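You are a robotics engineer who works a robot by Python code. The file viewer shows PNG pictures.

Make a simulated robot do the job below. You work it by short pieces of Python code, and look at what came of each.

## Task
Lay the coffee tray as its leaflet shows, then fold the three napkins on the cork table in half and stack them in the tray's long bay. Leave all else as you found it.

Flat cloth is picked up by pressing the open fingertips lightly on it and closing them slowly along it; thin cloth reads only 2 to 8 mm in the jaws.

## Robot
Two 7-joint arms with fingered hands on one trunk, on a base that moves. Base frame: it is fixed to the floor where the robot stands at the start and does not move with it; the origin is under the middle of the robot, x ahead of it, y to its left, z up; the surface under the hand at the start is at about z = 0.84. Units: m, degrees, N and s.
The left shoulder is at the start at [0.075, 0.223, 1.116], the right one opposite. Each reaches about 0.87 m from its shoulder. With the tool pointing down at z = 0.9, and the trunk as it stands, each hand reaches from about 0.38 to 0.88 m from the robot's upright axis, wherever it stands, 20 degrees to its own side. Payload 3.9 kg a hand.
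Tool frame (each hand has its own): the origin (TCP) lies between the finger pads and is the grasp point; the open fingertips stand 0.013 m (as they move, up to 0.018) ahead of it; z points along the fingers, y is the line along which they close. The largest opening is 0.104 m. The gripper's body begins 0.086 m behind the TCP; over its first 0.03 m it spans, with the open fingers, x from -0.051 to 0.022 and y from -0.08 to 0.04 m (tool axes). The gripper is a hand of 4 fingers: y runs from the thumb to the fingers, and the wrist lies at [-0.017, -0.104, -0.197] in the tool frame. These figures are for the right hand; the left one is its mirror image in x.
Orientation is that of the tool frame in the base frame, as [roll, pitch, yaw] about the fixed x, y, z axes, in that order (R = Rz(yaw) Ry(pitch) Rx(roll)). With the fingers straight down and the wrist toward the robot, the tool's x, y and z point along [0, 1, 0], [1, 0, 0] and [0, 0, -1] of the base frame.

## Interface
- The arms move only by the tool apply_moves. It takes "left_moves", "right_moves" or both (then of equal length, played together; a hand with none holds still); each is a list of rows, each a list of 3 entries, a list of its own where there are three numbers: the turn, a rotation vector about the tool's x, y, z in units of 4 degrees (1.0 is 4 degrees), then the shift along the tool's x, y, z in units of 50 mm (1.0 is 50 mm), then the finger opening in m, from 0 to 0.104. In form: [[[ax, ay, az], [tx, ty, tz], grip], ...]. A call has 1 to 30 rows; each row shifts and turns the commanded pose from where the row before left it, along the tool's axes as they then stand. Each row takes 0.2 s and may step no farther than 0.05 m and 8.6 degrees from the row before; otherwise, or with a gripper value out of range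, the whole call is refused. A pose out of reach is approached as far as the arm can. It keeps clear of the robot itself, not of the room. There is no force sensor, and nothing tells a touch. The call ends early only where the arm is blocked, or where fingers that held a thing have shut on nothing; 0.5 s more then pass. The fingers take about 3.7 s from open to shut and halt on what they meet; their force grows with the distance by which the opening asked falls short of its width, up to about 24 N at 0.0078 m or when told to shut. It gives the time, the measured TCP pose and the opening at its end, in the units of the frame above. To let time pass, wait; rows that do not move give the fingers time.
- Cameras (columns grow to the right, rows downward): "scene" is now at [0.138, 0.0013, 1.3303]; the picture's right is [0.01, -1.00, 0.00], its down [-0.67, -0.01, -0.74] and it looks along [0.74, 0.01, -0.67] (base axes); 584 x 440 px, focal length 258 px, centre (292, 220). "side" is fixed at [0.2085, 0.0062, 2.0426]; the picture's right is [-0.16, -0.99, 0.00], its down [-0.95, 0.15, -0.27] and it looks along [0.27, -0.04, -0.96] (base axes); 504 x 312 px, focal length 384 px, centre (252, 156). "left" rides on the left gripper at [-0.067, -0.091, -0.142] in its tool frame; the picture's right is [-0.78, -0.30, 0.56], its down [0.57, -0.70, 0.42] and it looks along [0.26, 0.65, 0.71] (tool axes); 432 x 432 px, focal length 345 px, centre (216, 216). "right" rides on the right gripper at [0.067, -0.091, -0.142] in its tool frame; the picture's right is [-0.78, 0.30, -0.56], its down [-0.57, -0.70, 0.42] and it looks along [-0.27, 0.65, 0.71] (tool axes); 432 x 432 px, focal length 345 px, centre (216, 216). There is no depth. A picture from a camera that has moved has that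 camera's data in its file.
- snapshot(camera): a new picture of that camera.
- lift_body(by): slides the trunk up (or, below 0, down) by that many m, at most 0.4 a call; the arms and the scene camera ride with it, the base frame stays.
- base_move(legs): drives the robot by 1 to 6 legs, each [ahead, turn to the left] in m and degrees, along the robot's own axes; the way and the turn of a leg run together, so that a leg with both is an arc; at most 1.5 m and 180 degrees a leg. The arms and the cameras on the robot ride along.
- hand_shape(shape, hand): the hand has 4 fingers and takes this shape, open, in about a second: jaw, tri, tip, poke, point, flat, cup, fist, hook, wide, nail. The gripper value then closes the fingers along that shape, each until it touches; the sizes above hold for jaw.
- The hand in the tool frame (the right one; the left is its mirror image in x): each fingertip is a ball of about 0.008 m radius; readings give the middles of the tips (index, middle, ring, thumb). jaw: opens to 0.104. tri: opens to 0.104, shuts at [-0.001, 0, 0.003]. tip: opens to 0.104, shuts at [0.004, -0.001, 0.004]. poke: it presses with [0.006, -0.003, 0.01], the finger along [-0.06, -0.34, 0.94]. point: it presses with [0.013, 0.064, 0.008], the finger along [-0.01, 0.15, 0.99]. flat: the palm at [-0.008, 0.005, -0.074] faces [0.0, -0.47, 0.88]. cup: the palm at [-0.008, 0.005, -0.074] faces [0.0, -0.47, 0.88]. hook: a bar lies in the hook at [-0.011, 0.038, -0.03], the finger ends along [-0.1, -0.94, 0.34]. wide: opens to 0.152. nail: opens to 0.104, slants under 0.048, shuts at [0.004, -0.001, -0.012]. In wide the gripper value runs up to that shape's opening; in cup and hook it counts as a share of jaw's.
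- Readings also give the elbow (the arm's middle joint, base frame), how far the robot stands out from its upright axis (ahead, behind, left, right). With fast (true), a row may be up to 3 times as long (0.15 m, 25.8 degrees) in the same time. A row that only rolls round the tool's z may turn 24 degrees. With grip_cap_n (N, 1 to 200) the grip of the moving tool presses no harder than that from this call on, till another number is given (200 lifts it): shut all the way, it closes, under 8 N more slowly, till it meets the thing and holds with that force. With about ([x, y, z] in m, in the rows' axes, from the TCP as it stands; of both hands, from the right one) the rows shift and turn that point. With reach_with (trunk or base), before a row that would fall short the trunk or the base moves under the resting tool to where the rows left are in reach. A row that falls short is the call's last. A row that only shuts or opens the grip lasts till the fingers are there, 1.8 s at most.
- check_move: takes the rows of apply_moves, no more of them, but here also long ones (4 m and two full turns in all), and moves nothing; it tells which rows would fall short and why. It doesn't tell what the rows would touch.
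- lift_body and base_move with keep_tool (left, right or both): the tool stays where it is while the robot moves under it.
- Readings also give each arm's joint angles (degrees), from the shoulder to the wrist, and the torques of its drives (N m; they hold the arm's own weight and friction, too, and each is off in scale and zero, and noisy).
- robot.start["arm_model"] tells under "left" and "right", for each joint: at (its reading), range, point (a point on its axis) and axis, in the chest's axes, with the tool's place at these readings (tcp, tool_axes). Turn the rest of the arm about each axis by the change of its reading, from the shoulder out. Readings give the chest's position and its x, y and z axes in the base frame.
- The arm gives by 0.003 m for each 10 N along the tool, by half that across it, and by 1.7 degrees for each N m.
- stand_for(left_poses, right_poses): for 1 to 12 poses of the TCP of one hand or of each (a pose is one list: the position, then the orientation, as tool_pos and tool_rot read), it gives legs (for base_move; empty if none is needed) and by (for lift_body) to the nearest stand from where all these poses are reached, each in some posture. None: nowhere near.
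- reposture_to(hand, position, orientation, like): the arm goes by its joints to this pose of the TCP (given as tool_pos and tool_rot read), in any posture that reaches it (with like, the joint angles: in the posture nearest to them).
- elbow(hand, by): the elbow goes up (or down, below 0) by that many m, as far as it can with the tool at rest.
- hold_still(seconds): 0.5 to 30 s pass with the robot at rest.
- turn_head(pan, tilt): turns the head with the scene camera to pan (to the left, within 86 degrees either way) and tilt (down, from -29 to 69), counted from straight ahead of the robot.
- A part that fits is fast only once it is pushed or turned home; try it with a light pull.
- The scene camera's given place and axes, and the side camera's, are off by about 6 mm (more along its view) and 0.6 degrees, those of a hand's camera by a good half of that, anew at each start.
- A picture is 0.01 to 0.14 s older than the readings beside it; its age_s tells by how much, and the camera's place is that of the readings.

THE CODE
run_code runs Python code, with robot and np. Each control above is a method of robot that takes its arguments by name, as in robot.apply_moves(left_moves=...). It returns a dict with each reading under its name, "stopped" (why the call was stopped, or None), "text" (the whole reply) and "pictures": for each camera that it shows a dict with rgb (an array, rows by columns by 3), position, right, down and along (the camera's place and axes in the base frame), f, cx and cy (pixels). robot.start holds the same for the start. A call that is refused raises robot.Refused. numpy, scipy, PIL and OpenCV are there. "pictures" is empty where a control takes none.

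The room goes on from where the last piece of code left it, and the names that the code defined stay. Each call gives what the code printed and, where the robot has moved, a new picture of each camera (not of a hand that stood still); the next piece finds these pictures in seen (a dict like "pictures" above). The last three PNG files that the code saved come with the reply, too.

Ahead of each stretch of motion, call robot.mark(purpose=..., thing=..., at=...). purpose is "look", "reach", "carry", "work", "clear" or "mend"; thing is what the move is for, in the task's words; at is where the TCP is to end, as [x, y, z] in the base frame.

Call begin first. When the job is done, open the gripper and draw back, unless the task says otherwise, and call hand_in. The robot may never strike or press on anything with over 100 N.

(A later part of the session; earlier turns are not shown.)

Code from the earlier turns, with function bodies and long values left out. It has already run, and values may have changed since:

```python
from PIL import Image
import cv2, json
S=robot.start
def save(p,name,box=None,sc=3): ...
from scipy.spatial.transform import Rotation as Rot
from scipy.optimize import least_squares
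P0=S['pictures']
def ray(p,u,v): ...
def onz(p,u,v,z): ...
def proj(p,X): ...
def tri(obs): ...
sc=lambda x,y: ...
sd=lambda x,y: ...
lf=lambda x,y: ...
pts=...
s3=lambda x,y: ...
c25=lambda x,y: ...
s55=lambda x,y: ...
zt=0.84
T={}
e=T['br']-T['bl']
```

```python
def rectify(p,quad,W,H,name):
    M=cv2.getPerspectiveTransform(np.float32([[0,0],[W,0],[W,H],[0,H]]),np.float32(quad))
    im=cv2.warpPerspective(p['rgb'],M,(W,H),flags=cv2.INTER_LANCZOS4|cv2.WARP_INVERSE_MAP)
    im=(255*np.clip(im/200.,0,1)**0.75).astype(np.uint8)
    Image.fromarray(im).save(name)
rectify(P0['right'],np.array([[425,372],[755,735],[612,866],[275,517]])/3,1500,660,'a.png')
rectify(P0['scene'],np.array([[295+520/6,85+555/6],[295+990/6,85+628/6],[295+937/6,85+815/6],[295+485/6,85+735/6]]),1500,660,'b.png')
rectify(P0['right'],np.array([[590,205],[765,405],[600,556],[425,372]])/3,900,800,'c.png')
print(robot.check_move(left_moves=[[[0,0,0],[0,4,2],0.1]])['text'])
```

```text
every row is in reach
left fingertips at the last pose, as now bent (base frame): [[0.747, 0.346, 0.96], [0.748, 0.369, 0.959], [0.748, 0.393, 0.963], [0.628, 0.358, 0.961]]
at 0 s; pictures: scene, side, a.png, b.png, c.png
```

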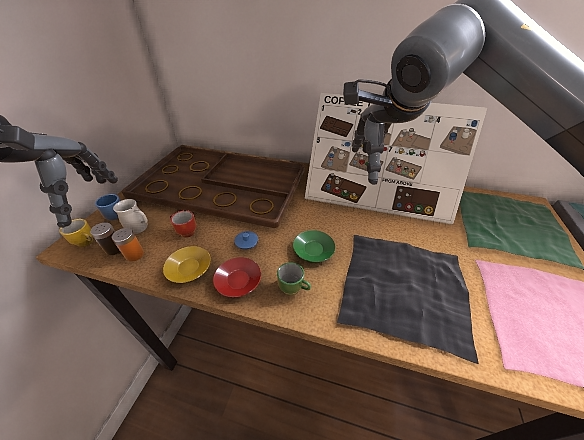

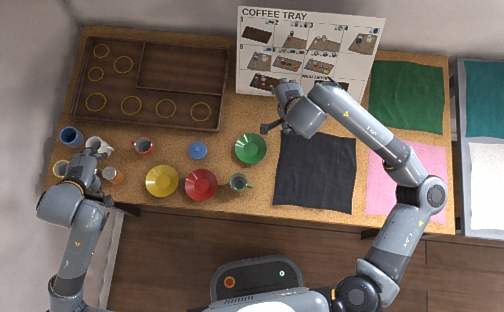

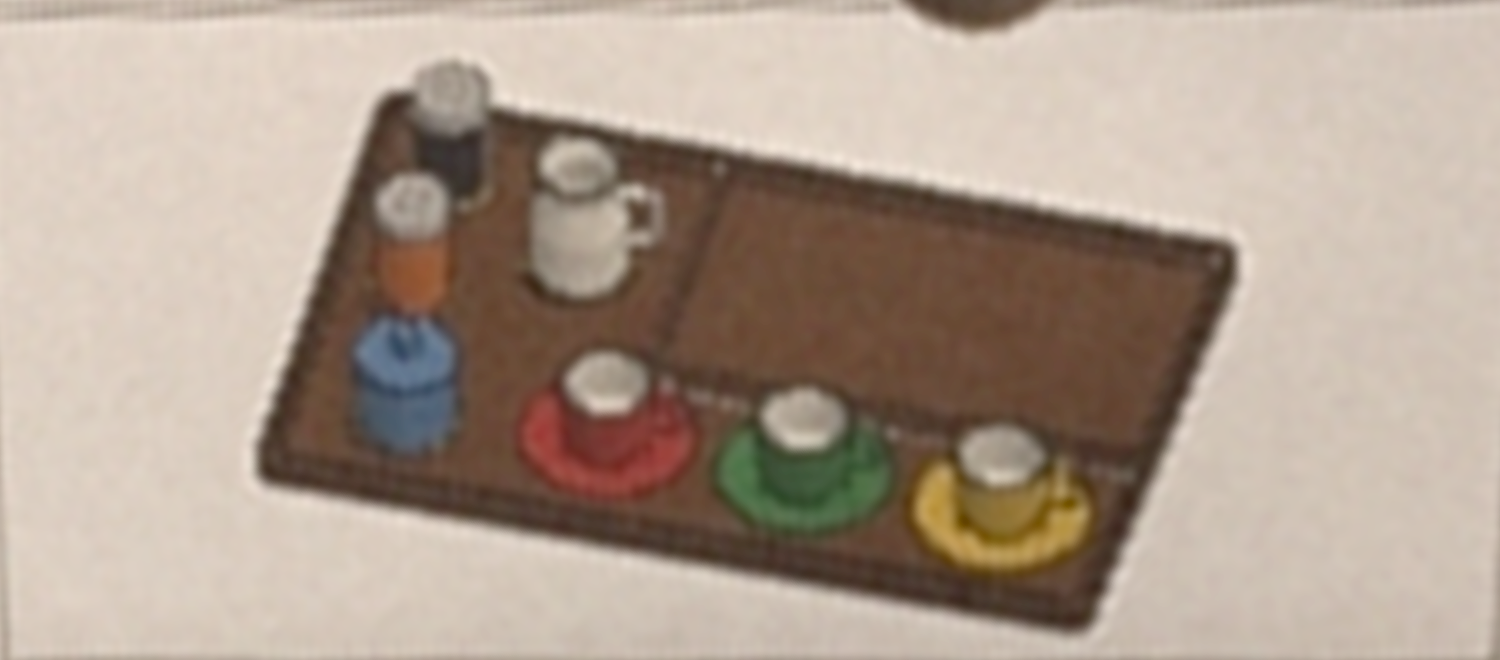

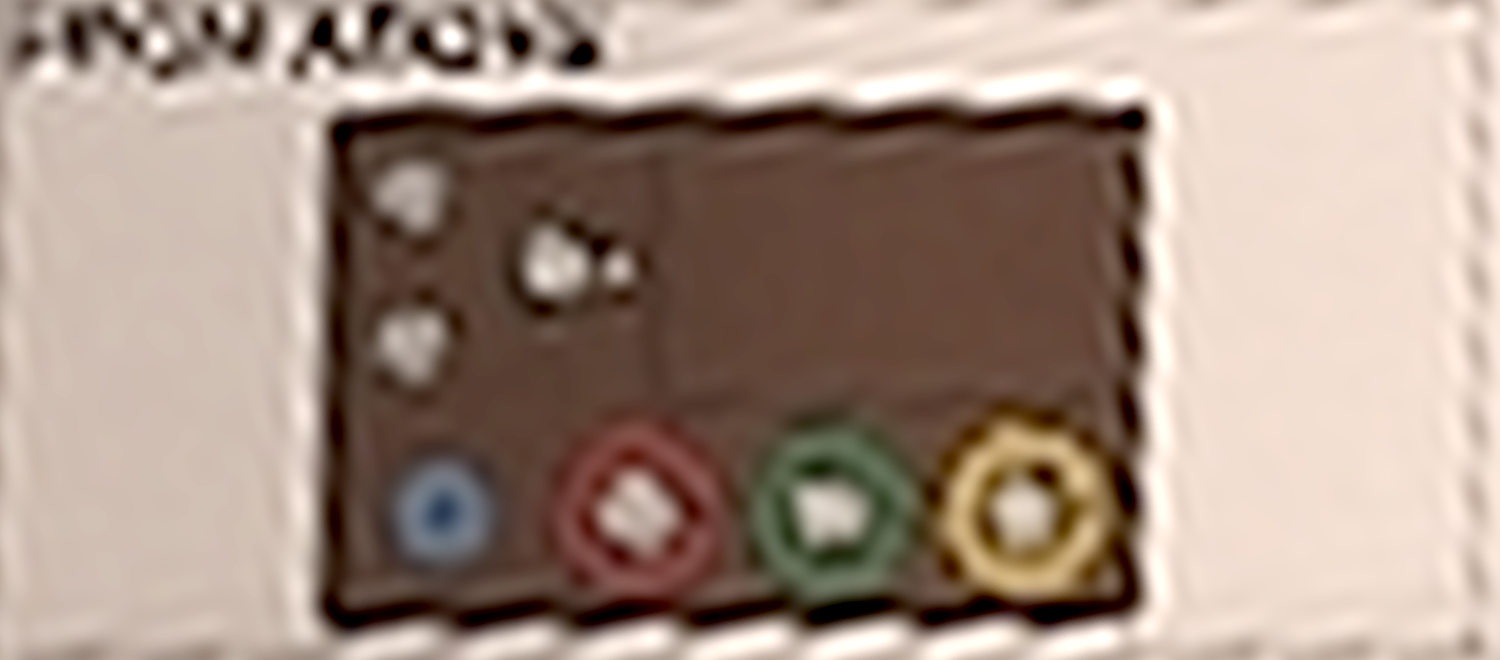

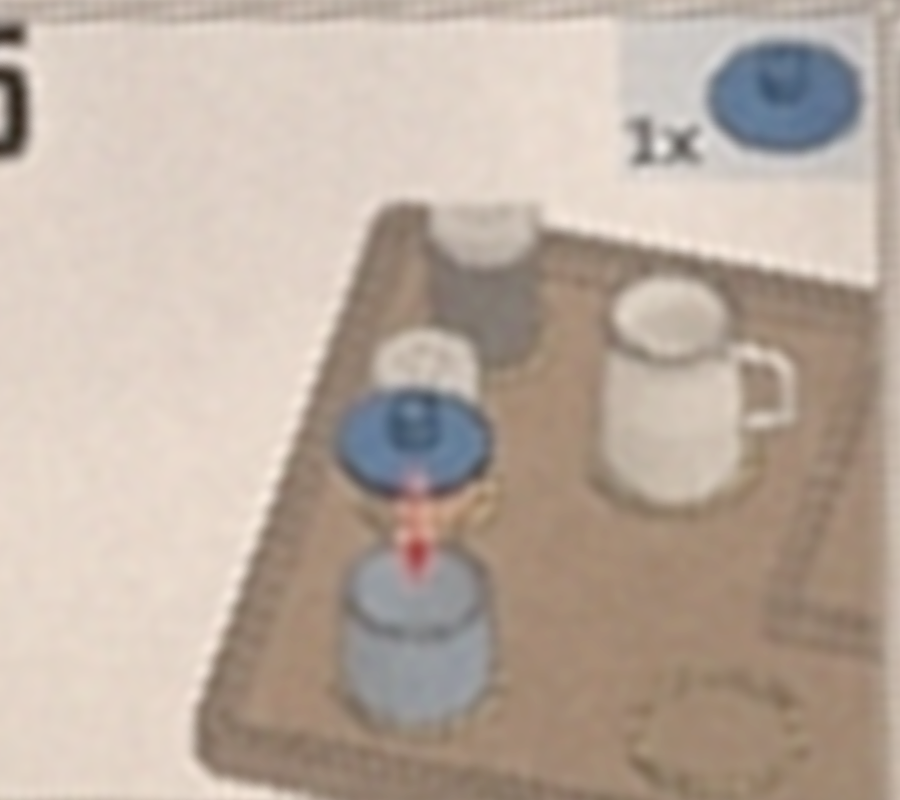

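```python
AM=S['arm_model']
TH=np.radians(-14.9)
Rtab=Rot.from_euler('z',TH).as_matrix()
def W(u,v,z): return Rtab@np.array([u,v,z])
def UV(X): return np.asarray(X)@Rtab
R0=np.array([[0,1,0],[1,0,0],[0,0,-1.]])
def RT(yaw=0,tilt=0,roll=0):
    # yaw from the table's depth axis (deg, left +); tilt>0: fingers lean forward (toward tool +y); roll about the closing line
    return Rot.from_euler('z',TH+np.radians(yaw)).as_matrix()@Rot.from_euler('y',-tilt,degrees=True).as_matrix()@Rot.from_euler('x',roll,degrees=True).as_matrix()@R0
def rpy2R(r): return Rot.from_euler('xyz',r,degrees=True).as_matrix()
def R2rpy(R): return Rot.from_matrix(R).as_euler('xyz',degrees=True)
def fk(h,q,full=False):
    m=AM[h];R=np.eye(3);t=np.zeros(3);ps=[];ax=[]
    for i in range(7):
        a=np.array(m['axis'][i]);a=a/np.linalg.norm(a);p=np.array(m['point'][i])
        ps.append(R@p+t);ax.append(R@a)
        th=np.radians(q[i]-m['at'][i]);K=np.array([[0,-a[2],a[1]],[a[2],0,-a[0]],[-a[1],a[0],0]])
        Ri=np.eye(3)+np.sin(th)*K+(1-np.cos(th))*K@K
        t=R@(p-Ri@p)+t;R=R@Ri
    X=R@np.array(m['tcp'])+t;Rt=R@np.array(m['tool_axes']).T
    return (X,Rt,np.array(ps),np.array(ax)) if full else (X,Rt)
def ik(h,X,R,stand,q0,it=60,margin=2):
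    # stand=(x,y,heading deg,chest z)
    Rb=Rot.from_euler('z',stand[2],degrees=True).as_matrix();tb=np.array([stand[0],stand[1],stand[3]])
    Xc=Rb.T@(np.asarray(X)-tb);Rc=Rb.T@R
    q=np.array(q0,float);rg=np.array(AM[h]['range'])+[margin,-margin]
    for k in range(it):
        x,r,ps,ax=fk(h,q,True)
        e=np.r_[Xc-x,0.3*Rot.from_matrix(Rc@r.T).as_rotvec()]
        if np.linalg.norm(e)<2e-4:break
        J=np.r_[np.cross(ax,x-ps).T,0.3*ax.T]
        free=np.ones(7)
        for _ in range(3):
            Jf=J*free
            dq=np.degrees(Jf.T@np.linalg.solve(Jf@Jf.T+4e-4*np.eye(6),e))
            bad=((q<=rg[:,0]+1e-6)&(dq<0))|((q>=rg[:,1]-1e-6)&(dq>0))
            if not bad.any():break
            free[bad]=0
        dq*=min(1,15/np.abs(dq).max()) if np.abs(dq).max()>0 else 1
        q=np.clip(q+dq,rg[:,0],rg[:,1])
    x,r,ps,ax=fk(h,q,True)
    return q,np.linalg.norm(e),ps@Rb.T+tb
print(robot.check_move(left_moves=[[[0,0,2],[0,1,0],0.1037]]*5)['text'])
p=np.array(S['left_tool_pos']);R=rpy2R(S['left_tool_rot'])
for i in range(5):
    p=p+R@np.array([0,.05,0]);R=R@Rot.from_rotvec([0,0,np.radians(8)]).as_matrix()
print(p+np.array(S['left_fingertips'])@R.T)
print(robot.stand_for(left_poses=[list(W(.845,.64,.91))+list(R2rpy(RT(0))),list(W(.42,.51,.90))+list(R2rpy(RT(0)))])['text'])
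for k,v in pts.items(): print(k,UV(tri(v)[0]))
```

```text
every row is in reach
left fingertips at the last pose, as now bent (base frame): [[0.76, 0.244, 1.061], [0.776, 0.261, 1.06], [0.791, 0.279, 1.064], [0.677, 0.33, 1.062]]
[[0.7604 0.2435 1.0604]
 [0.7758 0.2603 1.06  ]
 [0.7913 0.2794 1.0634]
 [0.677  0.329  1.0612]]
legs: [[0.3, 0.0], [0.0, -15.0]]
by: 0.0
r_dark [0.8455 0.6403 0.8739]
r_orange [0.7603 0.6431 0.8705]
r_jug [0.8033 0.5569 0.8717]
r_sugar [0.6621 0.6263 0.8646]
r_red [0.6603 0.5045 0.8692]
r_green [0.6596 0.3892 0.8692]
r_yel [0.6645 0.2777 0.8602]
orange_top [0.4201 0.5112 0.9201]
redcup_top [0.5211 0.4298 0.9047]
jug_top [0.5033 0.5731 0.926 ]
sugar_top [0.5293 0.6712 0.8977]
yelcup_top [0.421  0.6653 0.902 ]
grcup_top [0.4342 0.1244 0.9026]
lid_knob [0.5311 0.2679 0.8775]
ysaucer_c [0.4189 0.362  0.8581]
rsaucer_c [0.4206 0.2409 0.8531]
gsaucer_c [0.5531 0.0993 0.8539]
ysaucer_rim [0.42   0.3647 0.8638]
rsaucer_rim [0.4206 0.2419 0.8616]
gsaucer_rim [0.5555 0.0999 0.8601]
bay_corner [0.7204 0.4945 0.8822]
table_fl [0.356  0.7472 0.8385]
at 0 s; pictures: scene, side
```

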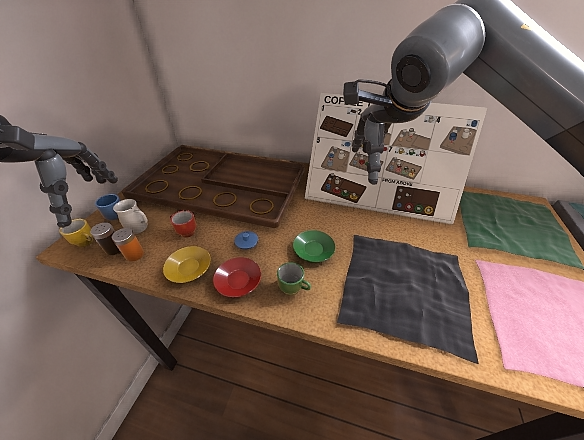

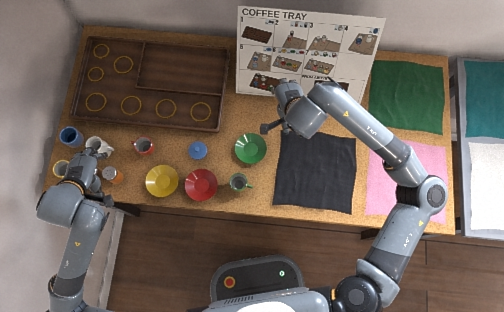

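```python
qL=np.array(S['left_joint angles']);qR=np.array(S['right_joint angles'])
def standW(u,v,psi,z):
    p=W(u,v,0);return (p[0],p[1],np.degrees(TH)+psi,z)
seedsL=[qL,np.array([60,50,-20,80,65,-70,40.]),np.array([40,70,0,110,60,-80,30.])]
def feas(h,X,R,st,seeds):
    for s in seeds:
        q,e,ps=ik(h,X,R,st,s,40,margin=4)
        if e<1e-3:return q,ps
    return None,None
tests={'or':(.42,.511,.90),'dk':(.42,.565,.90),'rdk':(.845,.64,.92),'rdkH':(.845,.64,1.0),'jug':(.503,.573,.9),'rjug':(.803,.557,.95),'sug':(.529,.671,.88),'lid':(.531,.268,.87),'ys':(.42,.365,.86),'rs':(.42,.242,.86),'gs':(.555,.1,.86),'gc':(.434,.124,.89),'ry':(.66,.278,.88),'yc':(.42,.665,.89)}
yaws=[-90,-60,-30,0,30,60,90]
import time;t0=time.time()
for st in [(0.15,0.04,15,1.115),(0.15,0.04,15,1.25),(0.15,0.10,5,1.25),(0.0,0.0,15,1.2)]:
    print(st)
    for k,v in tests.items():
        print('  ',k,[y for y in yaws if feas('left',W(*v),RT(y),standW(*st),seedsL)[0] is not None])
print(time.time()-t0)
```

```text
(0.15, 0.04, 15, 1.115)
   or [-90, -60, -30]
   dk [-90, -60, -30, 0, 30, 60, 90]
   rdk []
   rdkH []
   jug [-90, -60, -30, 0, 30, 60, 90]
   rjug [-30, 0, 30, 60, 90]
   sug [-90, -60, -30, 0, 30, 60, 90]
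   lid [-90, -60, -30, 0, 30]
   ys [-90]
   rs [60]
   gs [-90, -60, -30, 0, 30, 60, 90]
   gc [90]
   ry [-90, -60, -30, 0, 30, 60, 90]
   yc [-90, -60, -30, 0, 30, 60, 90]
(0.15, 0.04, 15, 1.25)
   or [-90, -60, -30, 0, 30, 60, 90]
   dk [-90, -60, -30, 0, 30, 60, 90]
   rdk []
   rdkH []
   jug [-90, -60, -30, 0, 30, 60, 90]
   rjug [0, 30, 60]
   sug [-60, -30, 0, 30, 60, 90]
   lid [-90, -60, -30, 0, 30, 60]
   ys [-90, -60, -30, 0, 30, 60, 90]
   rs [-90, -60, 0, 30, 60, 90]
   gs [-90, -60, -30, 0, 30, 60]
   gc [-90, -60, -30, 0, 30, 60]
   ry [-90, -60, -30, 0, 30, 60, 90]
   yc [-90, -60, -30, 0, 30, 60, 90]
(0.15, 0.1, 5, 1.25)
   or [-90, -60, -30, 90]
   dk [-90, -60, -30, 0, 30, 60, 90]
   rdk [0, 30, 60]
   rdkH [0, 30, 60]
   jug [-90, -60, -30, 0, 30, 60, 90]
   rjug [-30, 0, 30, 60, 90]
   sug [-90, -60, -30, 0, 30, 60, 90]
   lid [-90, -60, -30, 0, 30, 60]
   ys [-90, -30, 60, 90]
   rs [-90, 30, 60, 90]
   gs [-90, -60, -30, 0, 30, 60]
   gc [-90, -60, -30, 0, 30, 60]
   ry [-90, -60, -30, 0, 30, 60, 90]
   yc [-90, -60, -30, 0, 30, 60, 90]
(0.0, 0.0, 15, 1.2)
   or [-90, -60, -30, 0, 30, 60, 90]
   dk [-90, -60, -30, 0, 30, 60, 90]
   rdk []
   rdkH []
   jug [-60, -30, 0, 30, 60, 90]
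   rjug []
   sug [0, 30, 60, 90]
   lid [-90, -60, -30, 0, 30, 60, 90]
   ys [-90, -60, -30, 0, 30, 60, 90]
   rs [-90, -60, -30, 0, 30, 60, 90]
   gs [-90, -60, -30, 0, 30, 60, 90]
   gc [-90, -60, -30, 0, 30, 60]
   ry [-60, -30, 0, 30, 60, 90]
   yc [-30, 0, 30, 60, 90]
3.506736993789673
at 0 s; pictures: none, as the robot has not moved
```

```python
from PIL import ImageDraw
def tips(r,h):
    return np.array(r[h+'_tool_pos'])+np.array(r[h+'_fingertips'])@rpy2R(r[h+'_tool_rot']).T
def view(p,name,box=None,sc=4,balls=(),curves=(),grid=0,gain=1.0):
    H,Wd=p['rgb'].shape[:2]
    if box is None: box=(0,0,Wd,H)
    box=[int(round(b)) for b in box]
    a=p['rgb']
    if gain!=1: a=(255*np.clip(a/255.,0,1)**(1/gain)).astype(np.uint8)
    im=Image.fromarray(a).crop(box);im=im.resize((int(im.width*sc),int(im.height*sc)),Image.BICUBIC)
    d=ImageDraw.Draw(im)
    f=lambda q:((q[0]-box[0])*sc,(q[1]-box[1])*sc)
    for X,r in balls:
        dep=(np.array(X)-p['position'])@p['along']
        if dep<0.02: continue
        c=f(proj(p,X));rr=r*p['f']/dep*sc
        d.ellipse([c[0]-rr,c[1]-rr,c[0]+rr,c[1]+rr],outline=(0,255,0));d.ellipse([c[0]-1,c[1]-1,c[0]+1,c[1]+1],fill=(0,255,0))
    for C in curves:
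        C=np.array(C)
        if ((C-p['position'])@p['along']).min()<0.02: continue
        d.line([f(q) for q in proj(p,C)],fill=(0,255,255),width=1)
    if grid:
        for x in range((box[0]//grid+1)*grid,box[2],grid):
            d.line([f((x,box[1])),(f((x,0))[0],8)],fill=(255,255,0));d.text((f((x,0))[0]+2,8),str(x),fill=(255,255,0))
        for y in range((box[1]//grid+1)*grid,box[3],grid):
            d.line([f((box[0],y)),(8,f((0,y))[1])],fill=(255,255,0));d.text((10,f((0,y))[1]-5),str(y),fill=(255,255,0))
    if name: im.save(name)
    return im
def circ(c,r,n=48):
    a=np.linspace(0,2*np.pi,n+1);return np.array(c)+np.c_[r*np.cos(a),r*np.sin(a),0*a]
def tile(ims,name):
    Wd=sum(i.width for i in ims)+10*(len(ims)-1);H=max(i.height for i in ims)
    o=Image.new('RGB',(Wd,H));x=0
    for i in ims:o.paste(i,(x,0));x+=i.width+10
    o.save(name)
B=[(t,.008) for h in('left','right') for t in tips(S,h)]
tile([view(P0['left'],None,(120,140,240,240),6,B,gain=1.5),view(P0['left'],None,(200,340,320,432),6,B,gain=1.5)],'a.png')
tile([view(P0['right'],None,(195,150,315,250),6,B,gain=1.5),view(P0['right'],None,(120,340,240,432),6,B,gain=1.5)],'b.png')
tile([view(P0['scene'],None,(40,140,130,240),8,B,gain=1.5),view(P0['scene'],None,(335,110,405,195),8,B,gain=1.5)],'c.png')
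```

```text
at 0 s; pictures: a.png, b.png, c.png
```

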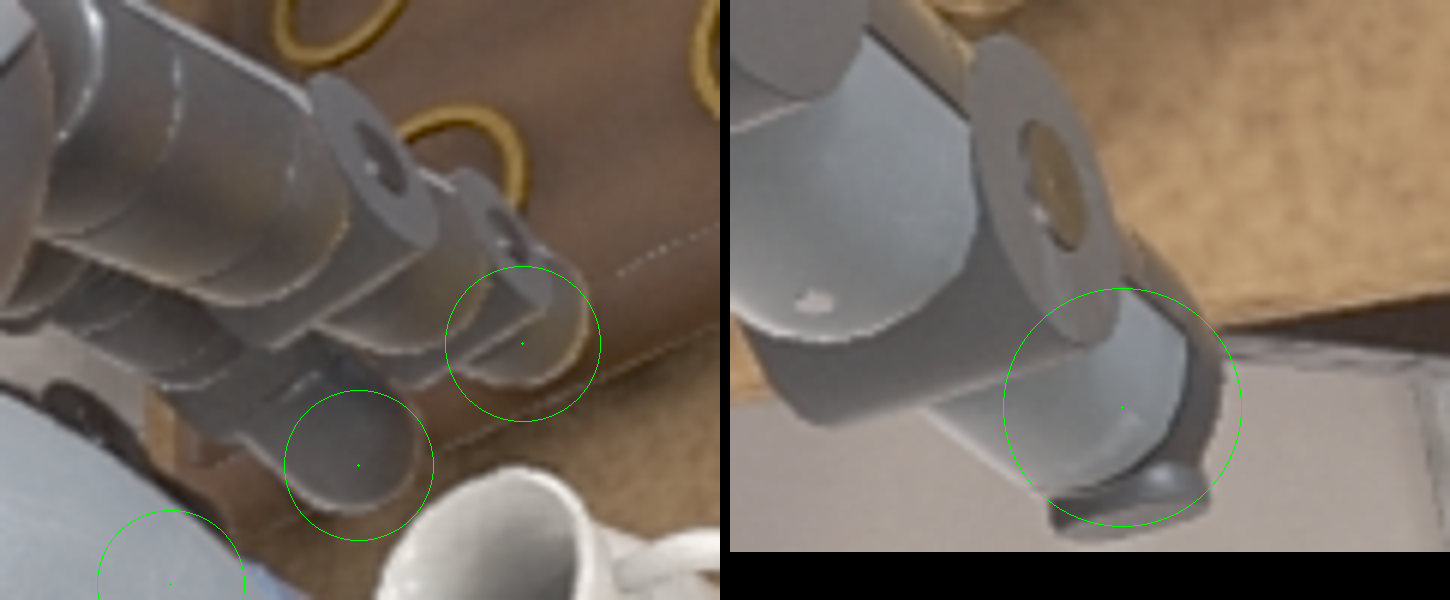

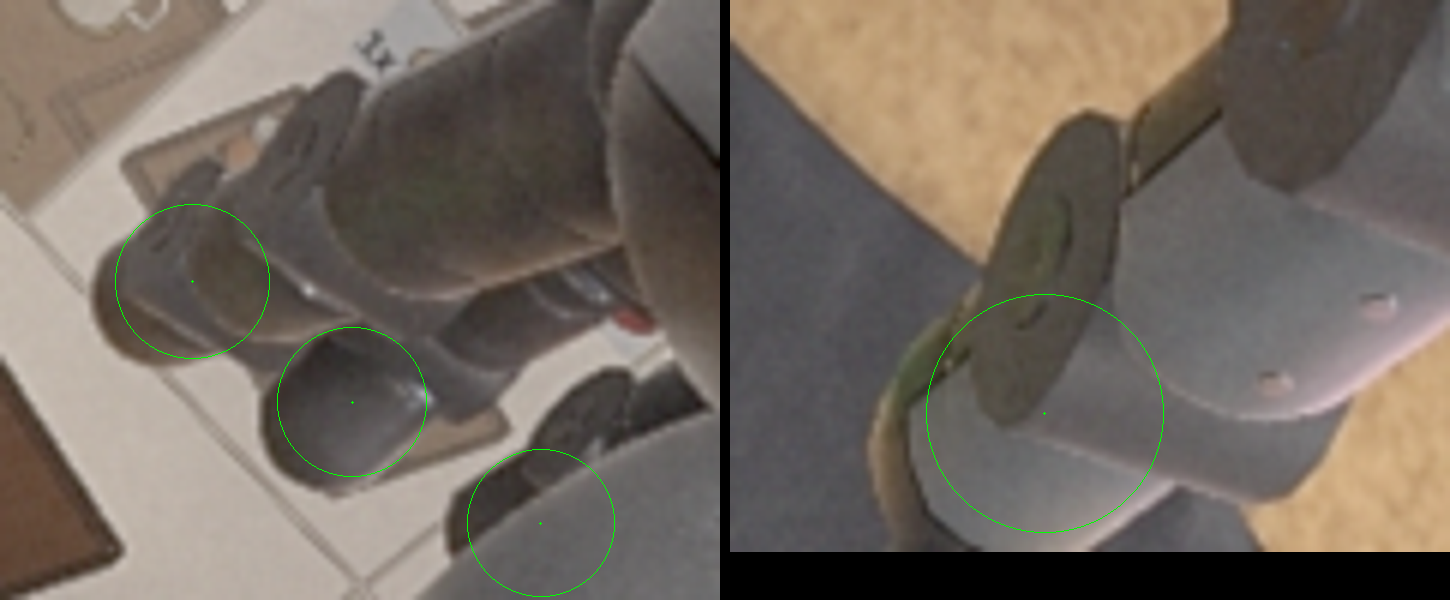

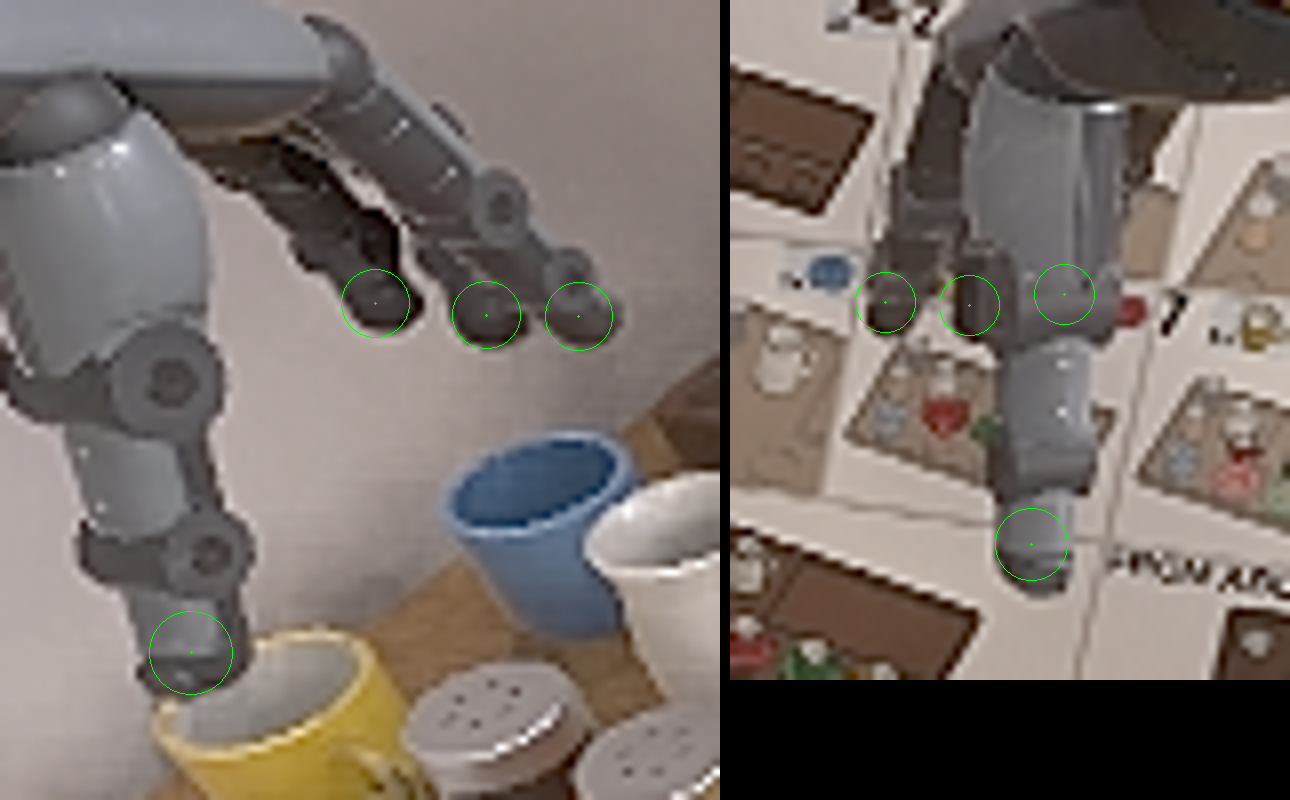

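```python
from scipy.ndimage import map_coordinates, gaussian_filter
VIEWS={}   # name -> (cam, picture)
POBS=[];COBS=[];KOBS=[];TOBS=[]
PT={};CI={}
CAL={c:np.zeros(6) for c in('scene','side','left','right')};VOFF={}
def addview(n,cam,p): VIEWS[n]=(cam,p);VOFF.setdefault(n,np.zeros(6))
def corr(p,c,vo=None):
    Rm=np.c_[p['right'],p['down'],p['along']]
    U,_,Vt=np.linalg.svd(Rm);Rm=U@Vt
    pos=np.array(p['position'])+Rm@c[3:];Rn=Rm@Rot.from_rotvec(c[:3]).as_matrix()
    if vo is not None:
        pos=pos+vo[3:];Rn=Rot.from_rotvec(vo[:3]).as_matrix()@Rn
    q=dict(p);q.update(position=pos,right=Rn[:,0],down=Rn[:,1],along=Rn[:,2]);return q
def V(n): cam,p=VIEWS[n];return corr(p,CAL[cam],VOFF[n])
def C(cam,p=None): return corr(seen[cam] if p is None else p,CAL[cam])
def onzs(p,uv,z):
    uv=np.atleast_2d(uv)
    d=p['along']+np.outer((uv[:,0]-p['cx'])/p['f'],p['right'])+np.outer((uv[:,1]-p['cy'])/p['f'],p['down'])
    return p['position']+d*((z-p['position'][2])/d[:,2])[:,None]
def circres(p,uv,c):
    X=onzs(p,uv,c[2]);d=X[:,:2]-c[:2];a=np.arctan2(d[:,1],d[:,0])
    Q=np.c_[c[0]+c[3]*np.cos(a),c[1]+c[3]*np.sin(a),0*a+c[2]]
    q=proj(p,Q);t=proj(p,Q+1e-4*np.c_[-np.sin(a),np.cos(a),0*a])-q;t/=np.linalg.norm(t,axis=1)[:,None]
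    return (uv-q)[:,0]*t[:,1]-(uv-q)[:,1]*t[:,0]
def samp(im,uv): return map_coordinates(im,[uv[...,1]-.5,uv[...,0]-.5],order=1,mode='nearest')
def ringpts(p,c,w=4,n=36,thr=14):
    a=p['rgb'].astype(float);im=a[...,1]-a[...,2]+0.3*(a[...,0]-a[...,2])
    q=proj(p,circ(c[:3],c[3],n));t=np.gradient(np.r_[q[-2:-1],q,q[1:2]],axis=0)[1:-2];q=q[:-1]
    nn=np.c_[t[:,1],-t[:,0]];nn/=np.linalg.norm(nn,axis=1)[:,None]
    s=np.arange(-w,w+.01,.25);out=[]
    for qi,ni in zip(q,nn):
        L=qi+s[:,None]*ni
        if L.min()<1 or L[:,0].max()>a.shape[1]-1 or L[:,1].max()>a.shape[0]-1: continue
        v=samp(im,L);b=max(v[:3].mean(),v[-3:].mean())
        if v.max()-b<thr or min(v[:3].mean(),v[-3:].mean())<3: continue
        ww=np.clip(v-b-0.4*(v.max()-b),0,None);out.append(qi+ni*(ww@s)/ww.sum())
    return np.array(out).reshape(-1,2)
def fitc(p,uv,c,free=(0,1,3)):
    c=np.array(c,float);free=list(free)
    def f(x): cc=c.copy();cc[free]=x;return circres(p,uv,cc)
    r=least_squares(f,c[free],loss='soft_l1',f_scale=.4,x_scale=1e-3);c[free]=r.x;return c,np.sqrt(np.mean(r.fun**2))
def getring(p,c,w=4):
    uv=ringpts(p,c,w+2)
    if len(uv)<10: return None
    c1,_=fitc(p,uv,c,(0,1));uv=ringpts(p,c1,w)
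    if len(uv)<10: return None
    c1,e=fitc(p,uv,c1);k=np.abs(circres(p,uv,c1))<0.9
    return uv[k],c1,e
for c in CAL: addview(c+'0',c,P0[c])
RN=['r_dark','r_orange','r_jug','r_sugar','r_red','r_green','r_yel']
for k,r in zip(RN,[.026,.026,.032,.033,.032,.032,.032]): CI[k]=np.r_[tri(pts[k])[0],r]
for k in RN:
    for (p,u,v) in pts[k]:
        vn=[n for n in VIEWS if VIEWS[n][1] is p][0]
        c=np.r_[onz(p,u,v,.86),CI[k][3]]
        g=getring(V(vn),c,3.5 if vn!='left0' else 4.5)
        if g: print(k,vn,len(g[0]),g[1],round(g[2],2));COBS.append((vn,k,g[0],0.3))
```

```text
r_dark side0 36 [0.992  0.4103 0.86   0.0244] 0.08
r_dark left0 31 [1.0116 0.403  0.86   0.0249] 0.15
r_orange side0 36 [0.9058 0.4333 0.86   0.0244] 0.06
r_orange left0 33 [0.9225 0.4273 0.86   0.0251] 0.17
r_jug scene0 22 [0.9341 0.3384 0.86   0.0298] 0.24
r_jug side0 36 [0.9269 0.3384 0.86   0.0305] 0.05
r_jug left0 36 [0.9437 0.3302 0.86   0.0314] 0.14
r_sugar scene0 25 [0.8091 0.4383 0.86   0.0312] 0.25
r_sugar side0 36 [0.803  0.4381 0.86   0.0316] 0.07
r_red scene0 31 [0.7776 0.3226 0.86   0.0314] 0.28
r_red side0 36 [0.7721 0.3228 0.86   0.0316] 0.08
r_red left0 36 [0.7838 0.3164 0.86   0.0324] 0.13
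r_green scene0 25 [0.746  0.2094 0.86   0.0311] 0.12
r_green side0 36 [0.7422 0.2102 0.86   0.0315] 0.06
r_green left0 36 [0.7518 0.2024 0.86   0.0324] 0.12
r_yel scene0 29 [0.7158 0.0969 0.86   0.0315] 0.15
r_yel side0 36 [0.7128 0.0975 0.86   0.0315] 0.05
at 0 s; pictures: none, as the robot has not moved
```

```python
view(P0['scene'],'a.png',(55,185,205,270),10,grid=10,gain=1.3)
view(P0['left'],'b.png',(170,150,370,350),7,grid=10,gain=1.3)
view(P0['side'],'c.png',(45,115,175,195),11,grid=10,gain=1.3)
```

```text
at 0 s; pictures: a.png, b.png, c.png
```

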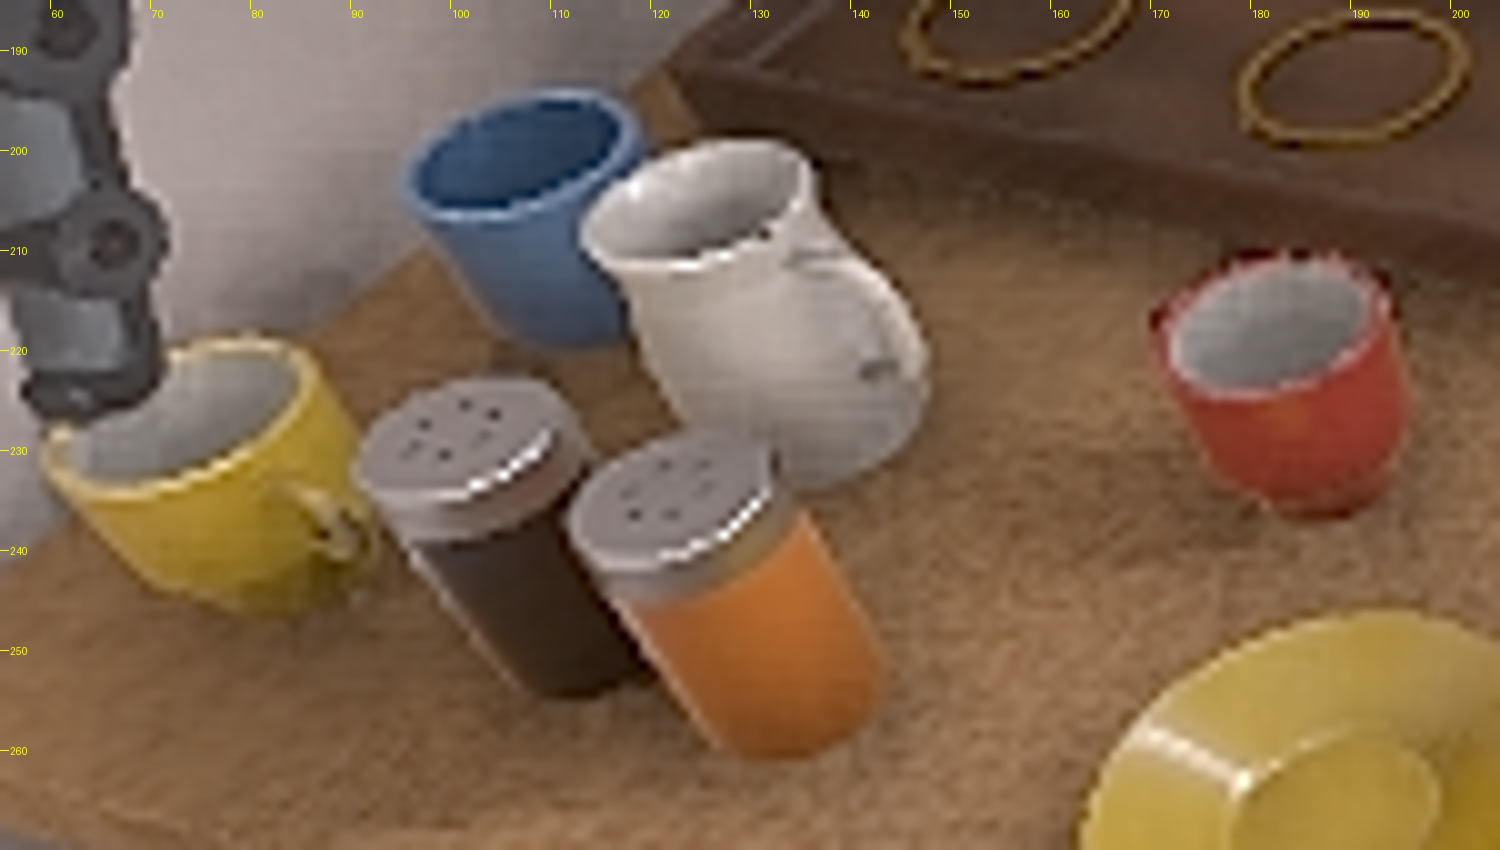

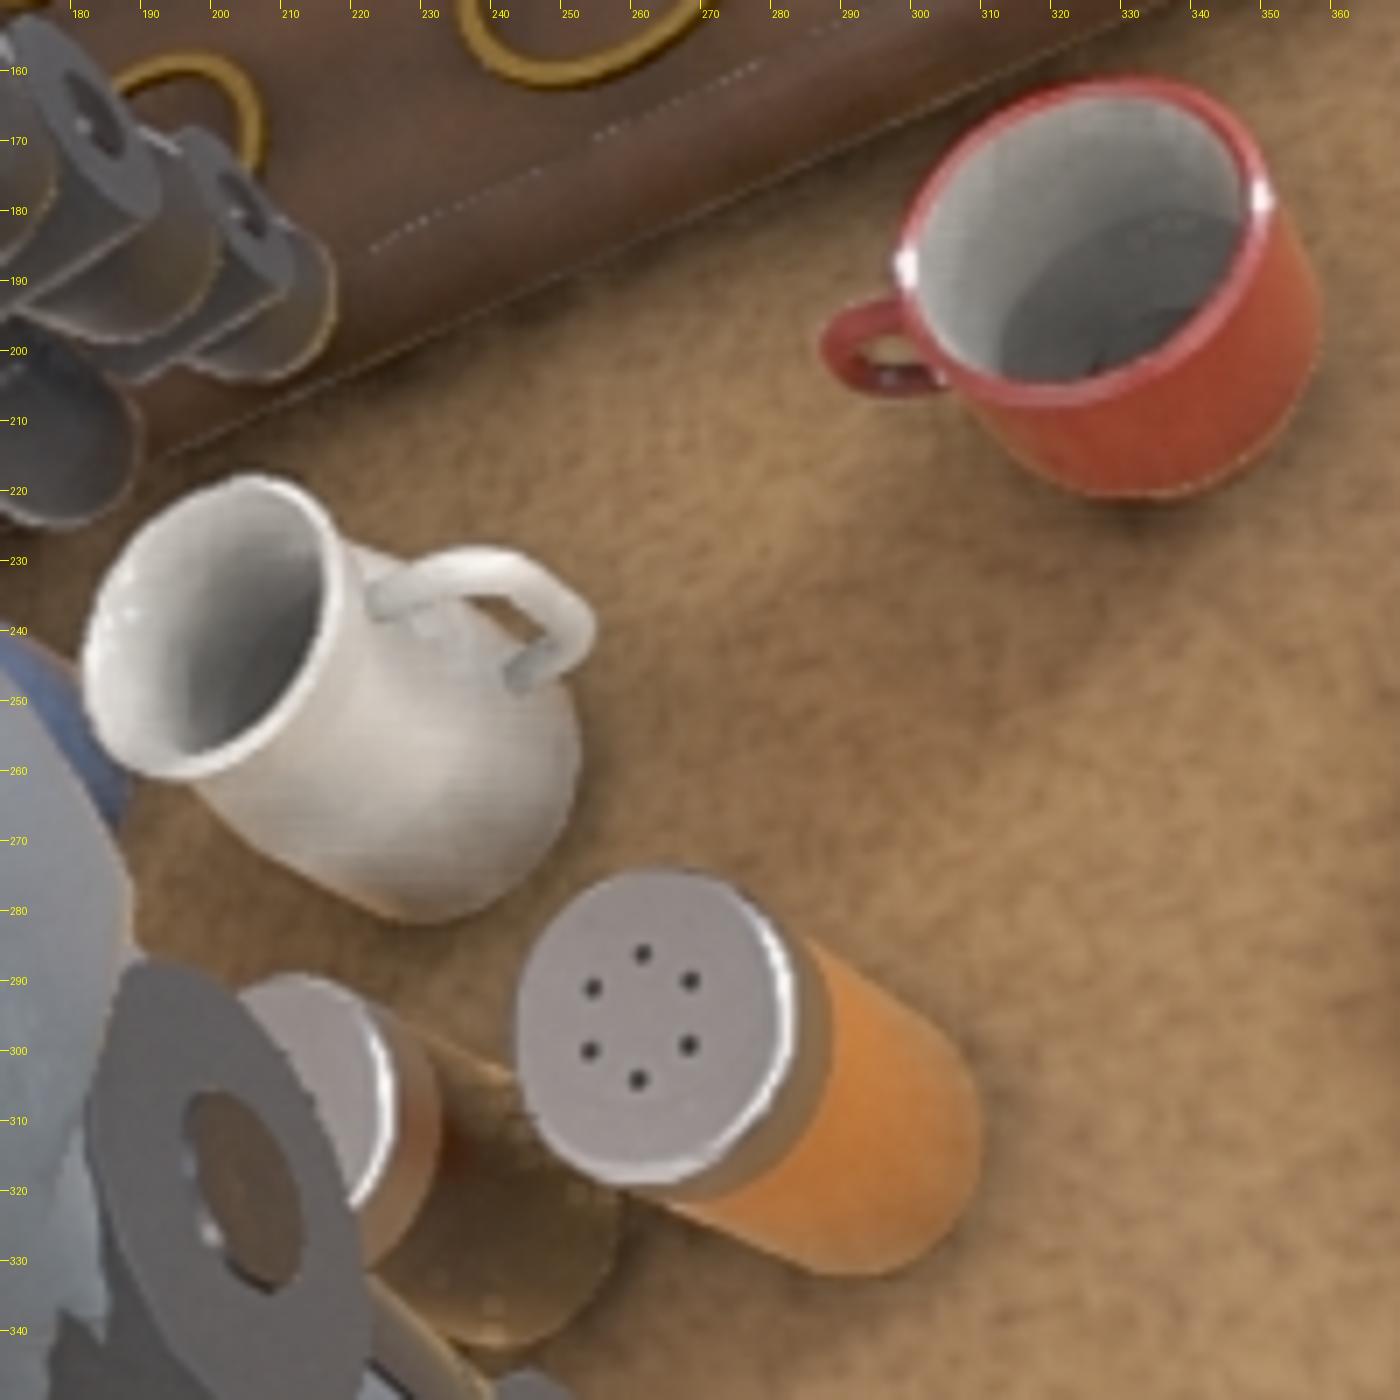

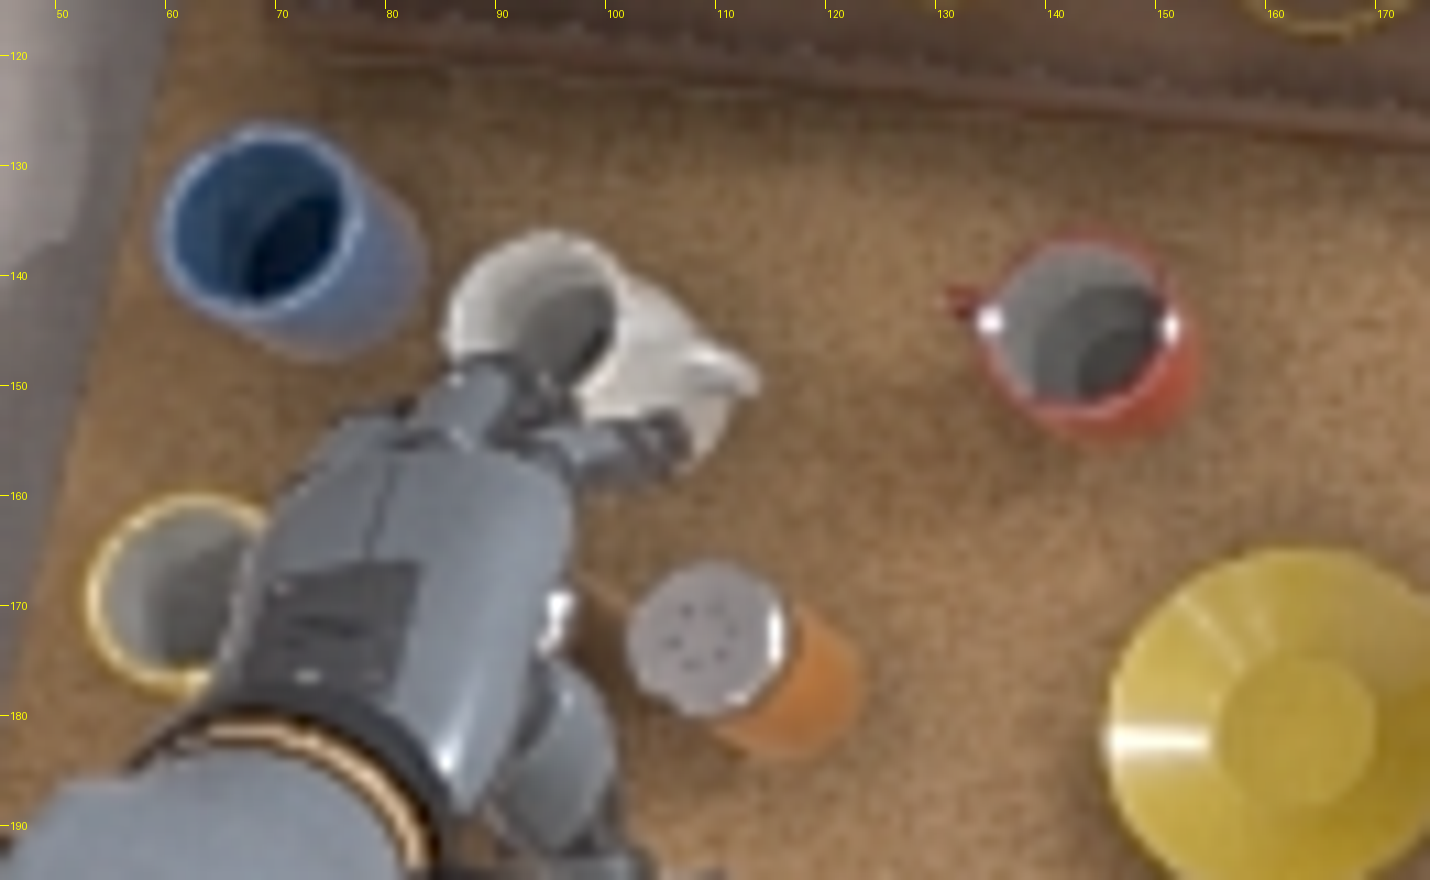

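```python
def px(l,o,s): return np.array(l,float).reshape(-1,2)/s+np.array(o)
a=lambda l:px(l,(55,185),10);b=lambda l:px(l,(170,150),7);c=lambda l:px(l,(45,115),11)
POBS+=[('scene0','or_top',a([670,490.5])[0],.3),('left0','or_top',b([640.5,1016.7])[0],.3),('side0','or_top',c([700,635])[0],.3)]
COBS+=[('scene0','rc',a([(1171,345),(1200,295),(1250,268),(1310,262),(1360,280),(1370,315),(1345,355),(1290,383),(1230,391),(1185,375)]),.5),
('left0','rc',b([(918,270),(935,205),(985,140),(1050,103),(1120,95),(1185,110),(1230,155),(1243,205),(1225,270),(1175,335),(1110,372),(1040,386),(975,372),(932,325)]),.5),
('side0','rc',c([(998,330),(1015,280),(1050,253),(1090,247),(1135,262),(1160,305),(1158,350),(1130,390),(1080,406),(1030,392),(1005,360)]),.5),
('scene0','jug',a([(582,228),(610,185),(670,152),(740,139),(795,148),(813,180),(795,222),(745,255),(680,270),(615,265)]),.6),
('left0','jug',b([(82,670),(95,590),(140,525),(205,487),(260,476),(315,500),(342,565),(335,645),(295,720),(240,765),(180,779),(115,752)]),.6),
('side0','jug',c([(443,320),(460,272),(500,240),(555,230),(605,252),(628,300)]),.6),
('scene0','sug',a([(411,185),(440,135),(500,105),(570,96),(622,112),(630,140),(590,180),(530,210),(470,217),(425,207)]),.5),
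('side0','sug',c([(166,225),(185,165),(230,135),(275,129),(325,150),(350,200),(338,262),(295,305),(240,316),(190,290)]),.5),
('scene0','yc',a([(52,455),(75,488),(130,493),(200,475),(265,435),(305,390),(295,355),(240,345),(185,355)]),.5),
('side0','yc',c([(93,600),(110,545),(150,510),(200,500),(250,512),(110,655),(160,682)]),.5)]
CI['rc']=np.r_[tri(pts['redcup_top'])[0],.025];CI['jug']=np.r_[tri(pts['jug_top'])[0],.025];CI['sug']=np.r_[tri(pts['sugar_top'])[0],.028];CI['yc']=np.r_[tri(pts['yelcup_top'])[0],.027]
def addpt(name,obs,sig=.5):
    for (p,u,v) in obs:
        vn=[n for n in VIEWS if VIEWS[n][1] is p][0];POBS.append((vn,name,np.array([u,v]),sig))
    PT[name]=tri(obs)[0]
PT['or_top']=tri(pts['orange_top'])[0]
rg=lambda x,y:(P0['right'],x/3,y/3)
for k in ['grcup_top','lid_knob','ysaucer_c','rsaucer_c','gsaucer_c','bay_corner']: addpt(k,pts[k],.5)
addpt('T_fl',pts['table_fl'],.8)
addpt('T_br',[s3(1343,170),c25(1367,493)],.7)
for n,o in {'blk_bl':[s55(117,495),c25(885,588),rg(331,1012)],'blk_br':[s55(527,542),c25(1143,640)],'blk_fl':[s55(68,906),c25(843,807)],'blk_fr':[s55(502,958),c25(1196,908)],
 'pink_fl':[s55(578,962),c25(1263,922)],'gr_br':[s55(1005,152),c25(1362,515)],'leaf_tl':[s3(714,18),c25(803,233)],'leaf_tr':[s3(1158,55),c25(1217,268)],'leaf_bl':[s3(709,277),c25(763,496),rg(251,517)],'leaf_br':[c25(1134,558),rg(920,1207)]}.items(): addpt(n,o,.6)
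# fingertips: (view, hand view whose arm error applies, told point, pixel, sigma)
tl=tips(S,'left');tr=tips(S,'right')
for i,d in [(0,(-2,-5.5)),(1,(-1.9,-4.6))]: KOBS.append(('left0','left0',tl[i],proj(P0['left'],tl[i])+d,1.2))
for i,d in [(0,(-3.5,1.0)),(1,(-3,2.3))]: KOBS.append(('right0','right0',tr[i],proj(P0['right'],tr[i])+d,1.2))
for i,d in [(0,(.8,-.2)),(1,(.8,-.2)),(2,(1.2,-.2)),(3,(.8,0))]: KOBS.append(('scene0','left0',tl[i],proj(P0['scene'],tl[i])+d,.7))
for i,d in [(0,(0,0)),(3,(.2,.4))]: KOBS.append(('scene0','right0',tr[i],proj(P0['scene'],tr[i])+d,.7))
def BA(verbose=True):
    cams=list(CAL);vs=list(VIEWS);ps=list(PT);cs=list(CI)
    x0=np.concatenate([CAL[c] for c in cams]+[VOFF[v] for v in vs]+[PT[p] for p in ps]+[CI[c] for c in cs])
    def unpack(x):
        i=0
        for c in cams: CAL[c]=x[i:i+6].copy();i+=6
        for v in vs: VOFF[v]=x[i:i+6].copy();i+=6
        for p in ps: PT[p]=x[i:i+3].copy();i+=3
        for c in cs: CI[c]=x[i:i+4].copy();i+=4
    def f(x):
        unpack(x);Vs={v:V(v) for v in vs};r=[]
        for c in cams:
            k=1 if c in('scene','side') else .55
            r.append(CAL[c]/(k*np.array([.007,.007,.007,.004,.004,.007])))
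        for v in vs:
            cam=VIEWS[v][0]
            r.append(VOFF[v]/({'side':np.full(6,1e-4),'scene':np.array([.001,.001,.0015,.001,.001,.0005])}.get(cam,np.array([.003,.003,.003,.002,.002,.002]))))
        for v,n,uv,s in POBS: r.append((proj(Vs[v],PT[n])-uv)/s)
        for v,n,uv,s in COBS: r.append(circres(Vs[v],uv,CI[n])/s*min(1,np.sqrt(8/len(uv))))
        for v,hv,X,uv,s in KOBS:
            o=VIEWS[hv][1]['position'];Xt=o+VOFF[hv][3:]+Rot.from_rotvec(VOFF[hv][:3]).apply(X-o)
            r.append((proj(Vs[v],Xt)-uv)/s)
        z=np.array([CI[k][2] for k in RN]);r.append((z-z.mean())/.0003)
        z=np.array([PT[k][2] for k in PT if k.startswith('T_')]);r.append((z-z.mean())/.0005)
        return np.concatenate(r)
    res=least_squares(f,x0,x_scale=1e-3,loss='soft_l1',f_scale=2,max_nfev=25);unpack(res.x)
    if verbose:
        print('rms',np.sqrt(np.mean(res.fun**2)))
        for c in cams:print(c,np.degrees(CAL[c][:3]),CAL[c][3:])
        for v in vs:
            if VIEWS[v][0]!='side':print(' ',v,np.degrees(VOFF[v][:3]),UV(VOFF[v][3:]))
        for p in ps:print(p,UV(PT[p]))
        for c in cs:print(c,UV(CI[c][:3]),round(CI[c][3],4))
BA()
```

```text
rms 0.32682866009941863
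scene [-0.2505  0.0397 -0.0999] [-0.0007 -0.0018 -0.0026]
side [-0.034  -0.0528  0.1523] [ 0.0006 -0.0004  0.0045]
left [-0.6479 -0.0233 -0.077 ] [ 0.0011  0.0008 -0.0001]
right [-0.1805  0.2631 -0.191 ] [ 0.0013 -0.0013  0.0015]
  scene0 [-0.0021  0.0049  0.0017] [0.     0.0001 0.    ]
  left0 [0.0604 0.1346 0.1505] [ 0.0002  0.0006 -0.0002]
  right0 [-0.2297  0.0755 -0.0992] [-0.0005 -0.0007 -0.    ]
or_top [0.4196 0.5139 0.9181]
grcup_top [0.435  0.1249 0.8995]
lid_knob [0.5318 0.2685 0.8749]
ysaucer_c [0.4192 0.3639 0.8547]
rsaucer_c [0.4215 0.2424 0.8486]
gsaucer_c [0.5534 0.0995 0.8518]
bay_corner [0.724  0.4992 0.8734]
T_fl [0.3474 0.7345 0.8491]
T_br [ 0.9557 -0.5462  0.8491]
blk_bl [0.6347 0.0083 0.8434]
blk_br [ 0.6236 -0.2364  0.8522]
blk_fl [0.3825 0.0157 0.8479]
blk_fr [ 0.3768 -0.2302  0.8486]
pink_fl [ 0.3792 -0.272   0.849 ]
gr_br [ 0.9156 -0.5305  0.8424]
leaf_tl [0.8955 0.1686 1.1077]
leaf_tr [ 0.8947 -0.2465  1.1094]
leaf_bl [0.749  0.1703 0.848 ]
leaf_br [ 0.7562 -0.2524  0.8439]
r_dark [0.852  0.6484 0.8622] 0.0242
r_orange [0.7633 0.6487 0.8622] 0.0244
r_jug [0.8076 0.5627 0.8623] 0.0303
r_sugar [0.663  0.6275 0.8622] 0.0313
r_red [0.6627 0.5086 0.8623] 0.0315
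r_green [0.6623 0.3926 0.8621] 0.0315
r_yel [0.6624 0.2765 0.8622] 0.0314
rc [0.522  0.4331 0.8996] 0.0242
jug [0.5022 0.5757 0.9222] 0.0264
sug [0.5312 0.6742 0.8949] 0.0272
yc [0.4214 0.6673 0.8992] 0.0261
at 0 s; pictures: none, as the robot has not moved
```

```python
dk=onz(V('scene0'),*a([454,430.5])[0],PT['or_top'][2]);print('dark',UV(dk))
def cyl(c,r,z0,z1): return [circ([c[0],c[1],z0],r),circ([c[0],c[1],z1],r)]
cv=cyl(dk,.021,.845,.918)+cyl(PT['or_top'],.021,.845,.918)+cyl(CI['jug'],.0265,.845,.922)+cyl(CI['rc'],.027,.845,.8996)
tile([view(V('left0'),None,(170,150,370,350),4,curves=cv,gain=1.3),view(V('scene0'),None,(55,185,205,270),5,curves=cv,gain=1.3)],'a.png')
robot.mark(purpose='reach',thing='dark shaker',at=[float(dk[0]),float(dk[1]),0.895])
r=robot.hand_shape(shape='tri',hand='left');print(r['text'])
```

```text
dark [0.4221 0.5757 0.9181]
time_s: 0.9
left_tool_pos: [0.4873, 0.3592, 1.0611]
left_tool_rot: [179.6, 0.4, 89.8]
left_width: 0.1037
left_shape: tri
left_fingertips: [[-0.0119, 0.0592, 0.0032], [0.0109, 0.0601, 0.0036], [0.0294, -0.008, -0.0488], [-0.0004, -0.0596, 0.0014]]
left_joint angles: [15.0, 64.0, 18.7, 130.4, 65.9, -101.4, 32.5]
left_joint torques: [8.72, 8.95, 8.02, 0.44, -1.0, 0.44, -0.03]
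left_elbow: [0.152, 0.483, 1.011]
right_tool_pos: [0.5919, -0.1366, 1.0769]
right_tool_rot: [179.8, -0.6, 90.2]
right_width: 0.1037
right_shape: jaw
right_fingertips: [[0.0119, 0.0593, 0.0033], [-0.0108, 0.0604, 0.0043], [-0.0349, 0.0586, -0.0002], [-0.0002, -0.0602, 0.0009]]
right_joint angles: [72.3, 62.3, -38.7, 97.0, -113.4, 90.3, -136.4]
right_joint torques: [12.82, 9.06, 7.34, -0.95, 0.32, -0.49, -0.13]
right_elbow: [0.3039, -0.415, 1.144]
trunk travel left (down, up): [-0.568, 0.372]
robot x, y, heading: [0.0026, -0.0016, 0.1]
stands out: [0.67, 0.24, 0.56, 0.49]
chest position: [0.0003, 0.0001, 1.115]
chest axes: [[1.0, 0.0, -0.0001], [0.0, 1.0, -0.0001], [0.0001, 0.0001, 1.0]]
head pan, tilt: [0.8, 42.2]
at 1 s; pictures: scene, side, a.png
```

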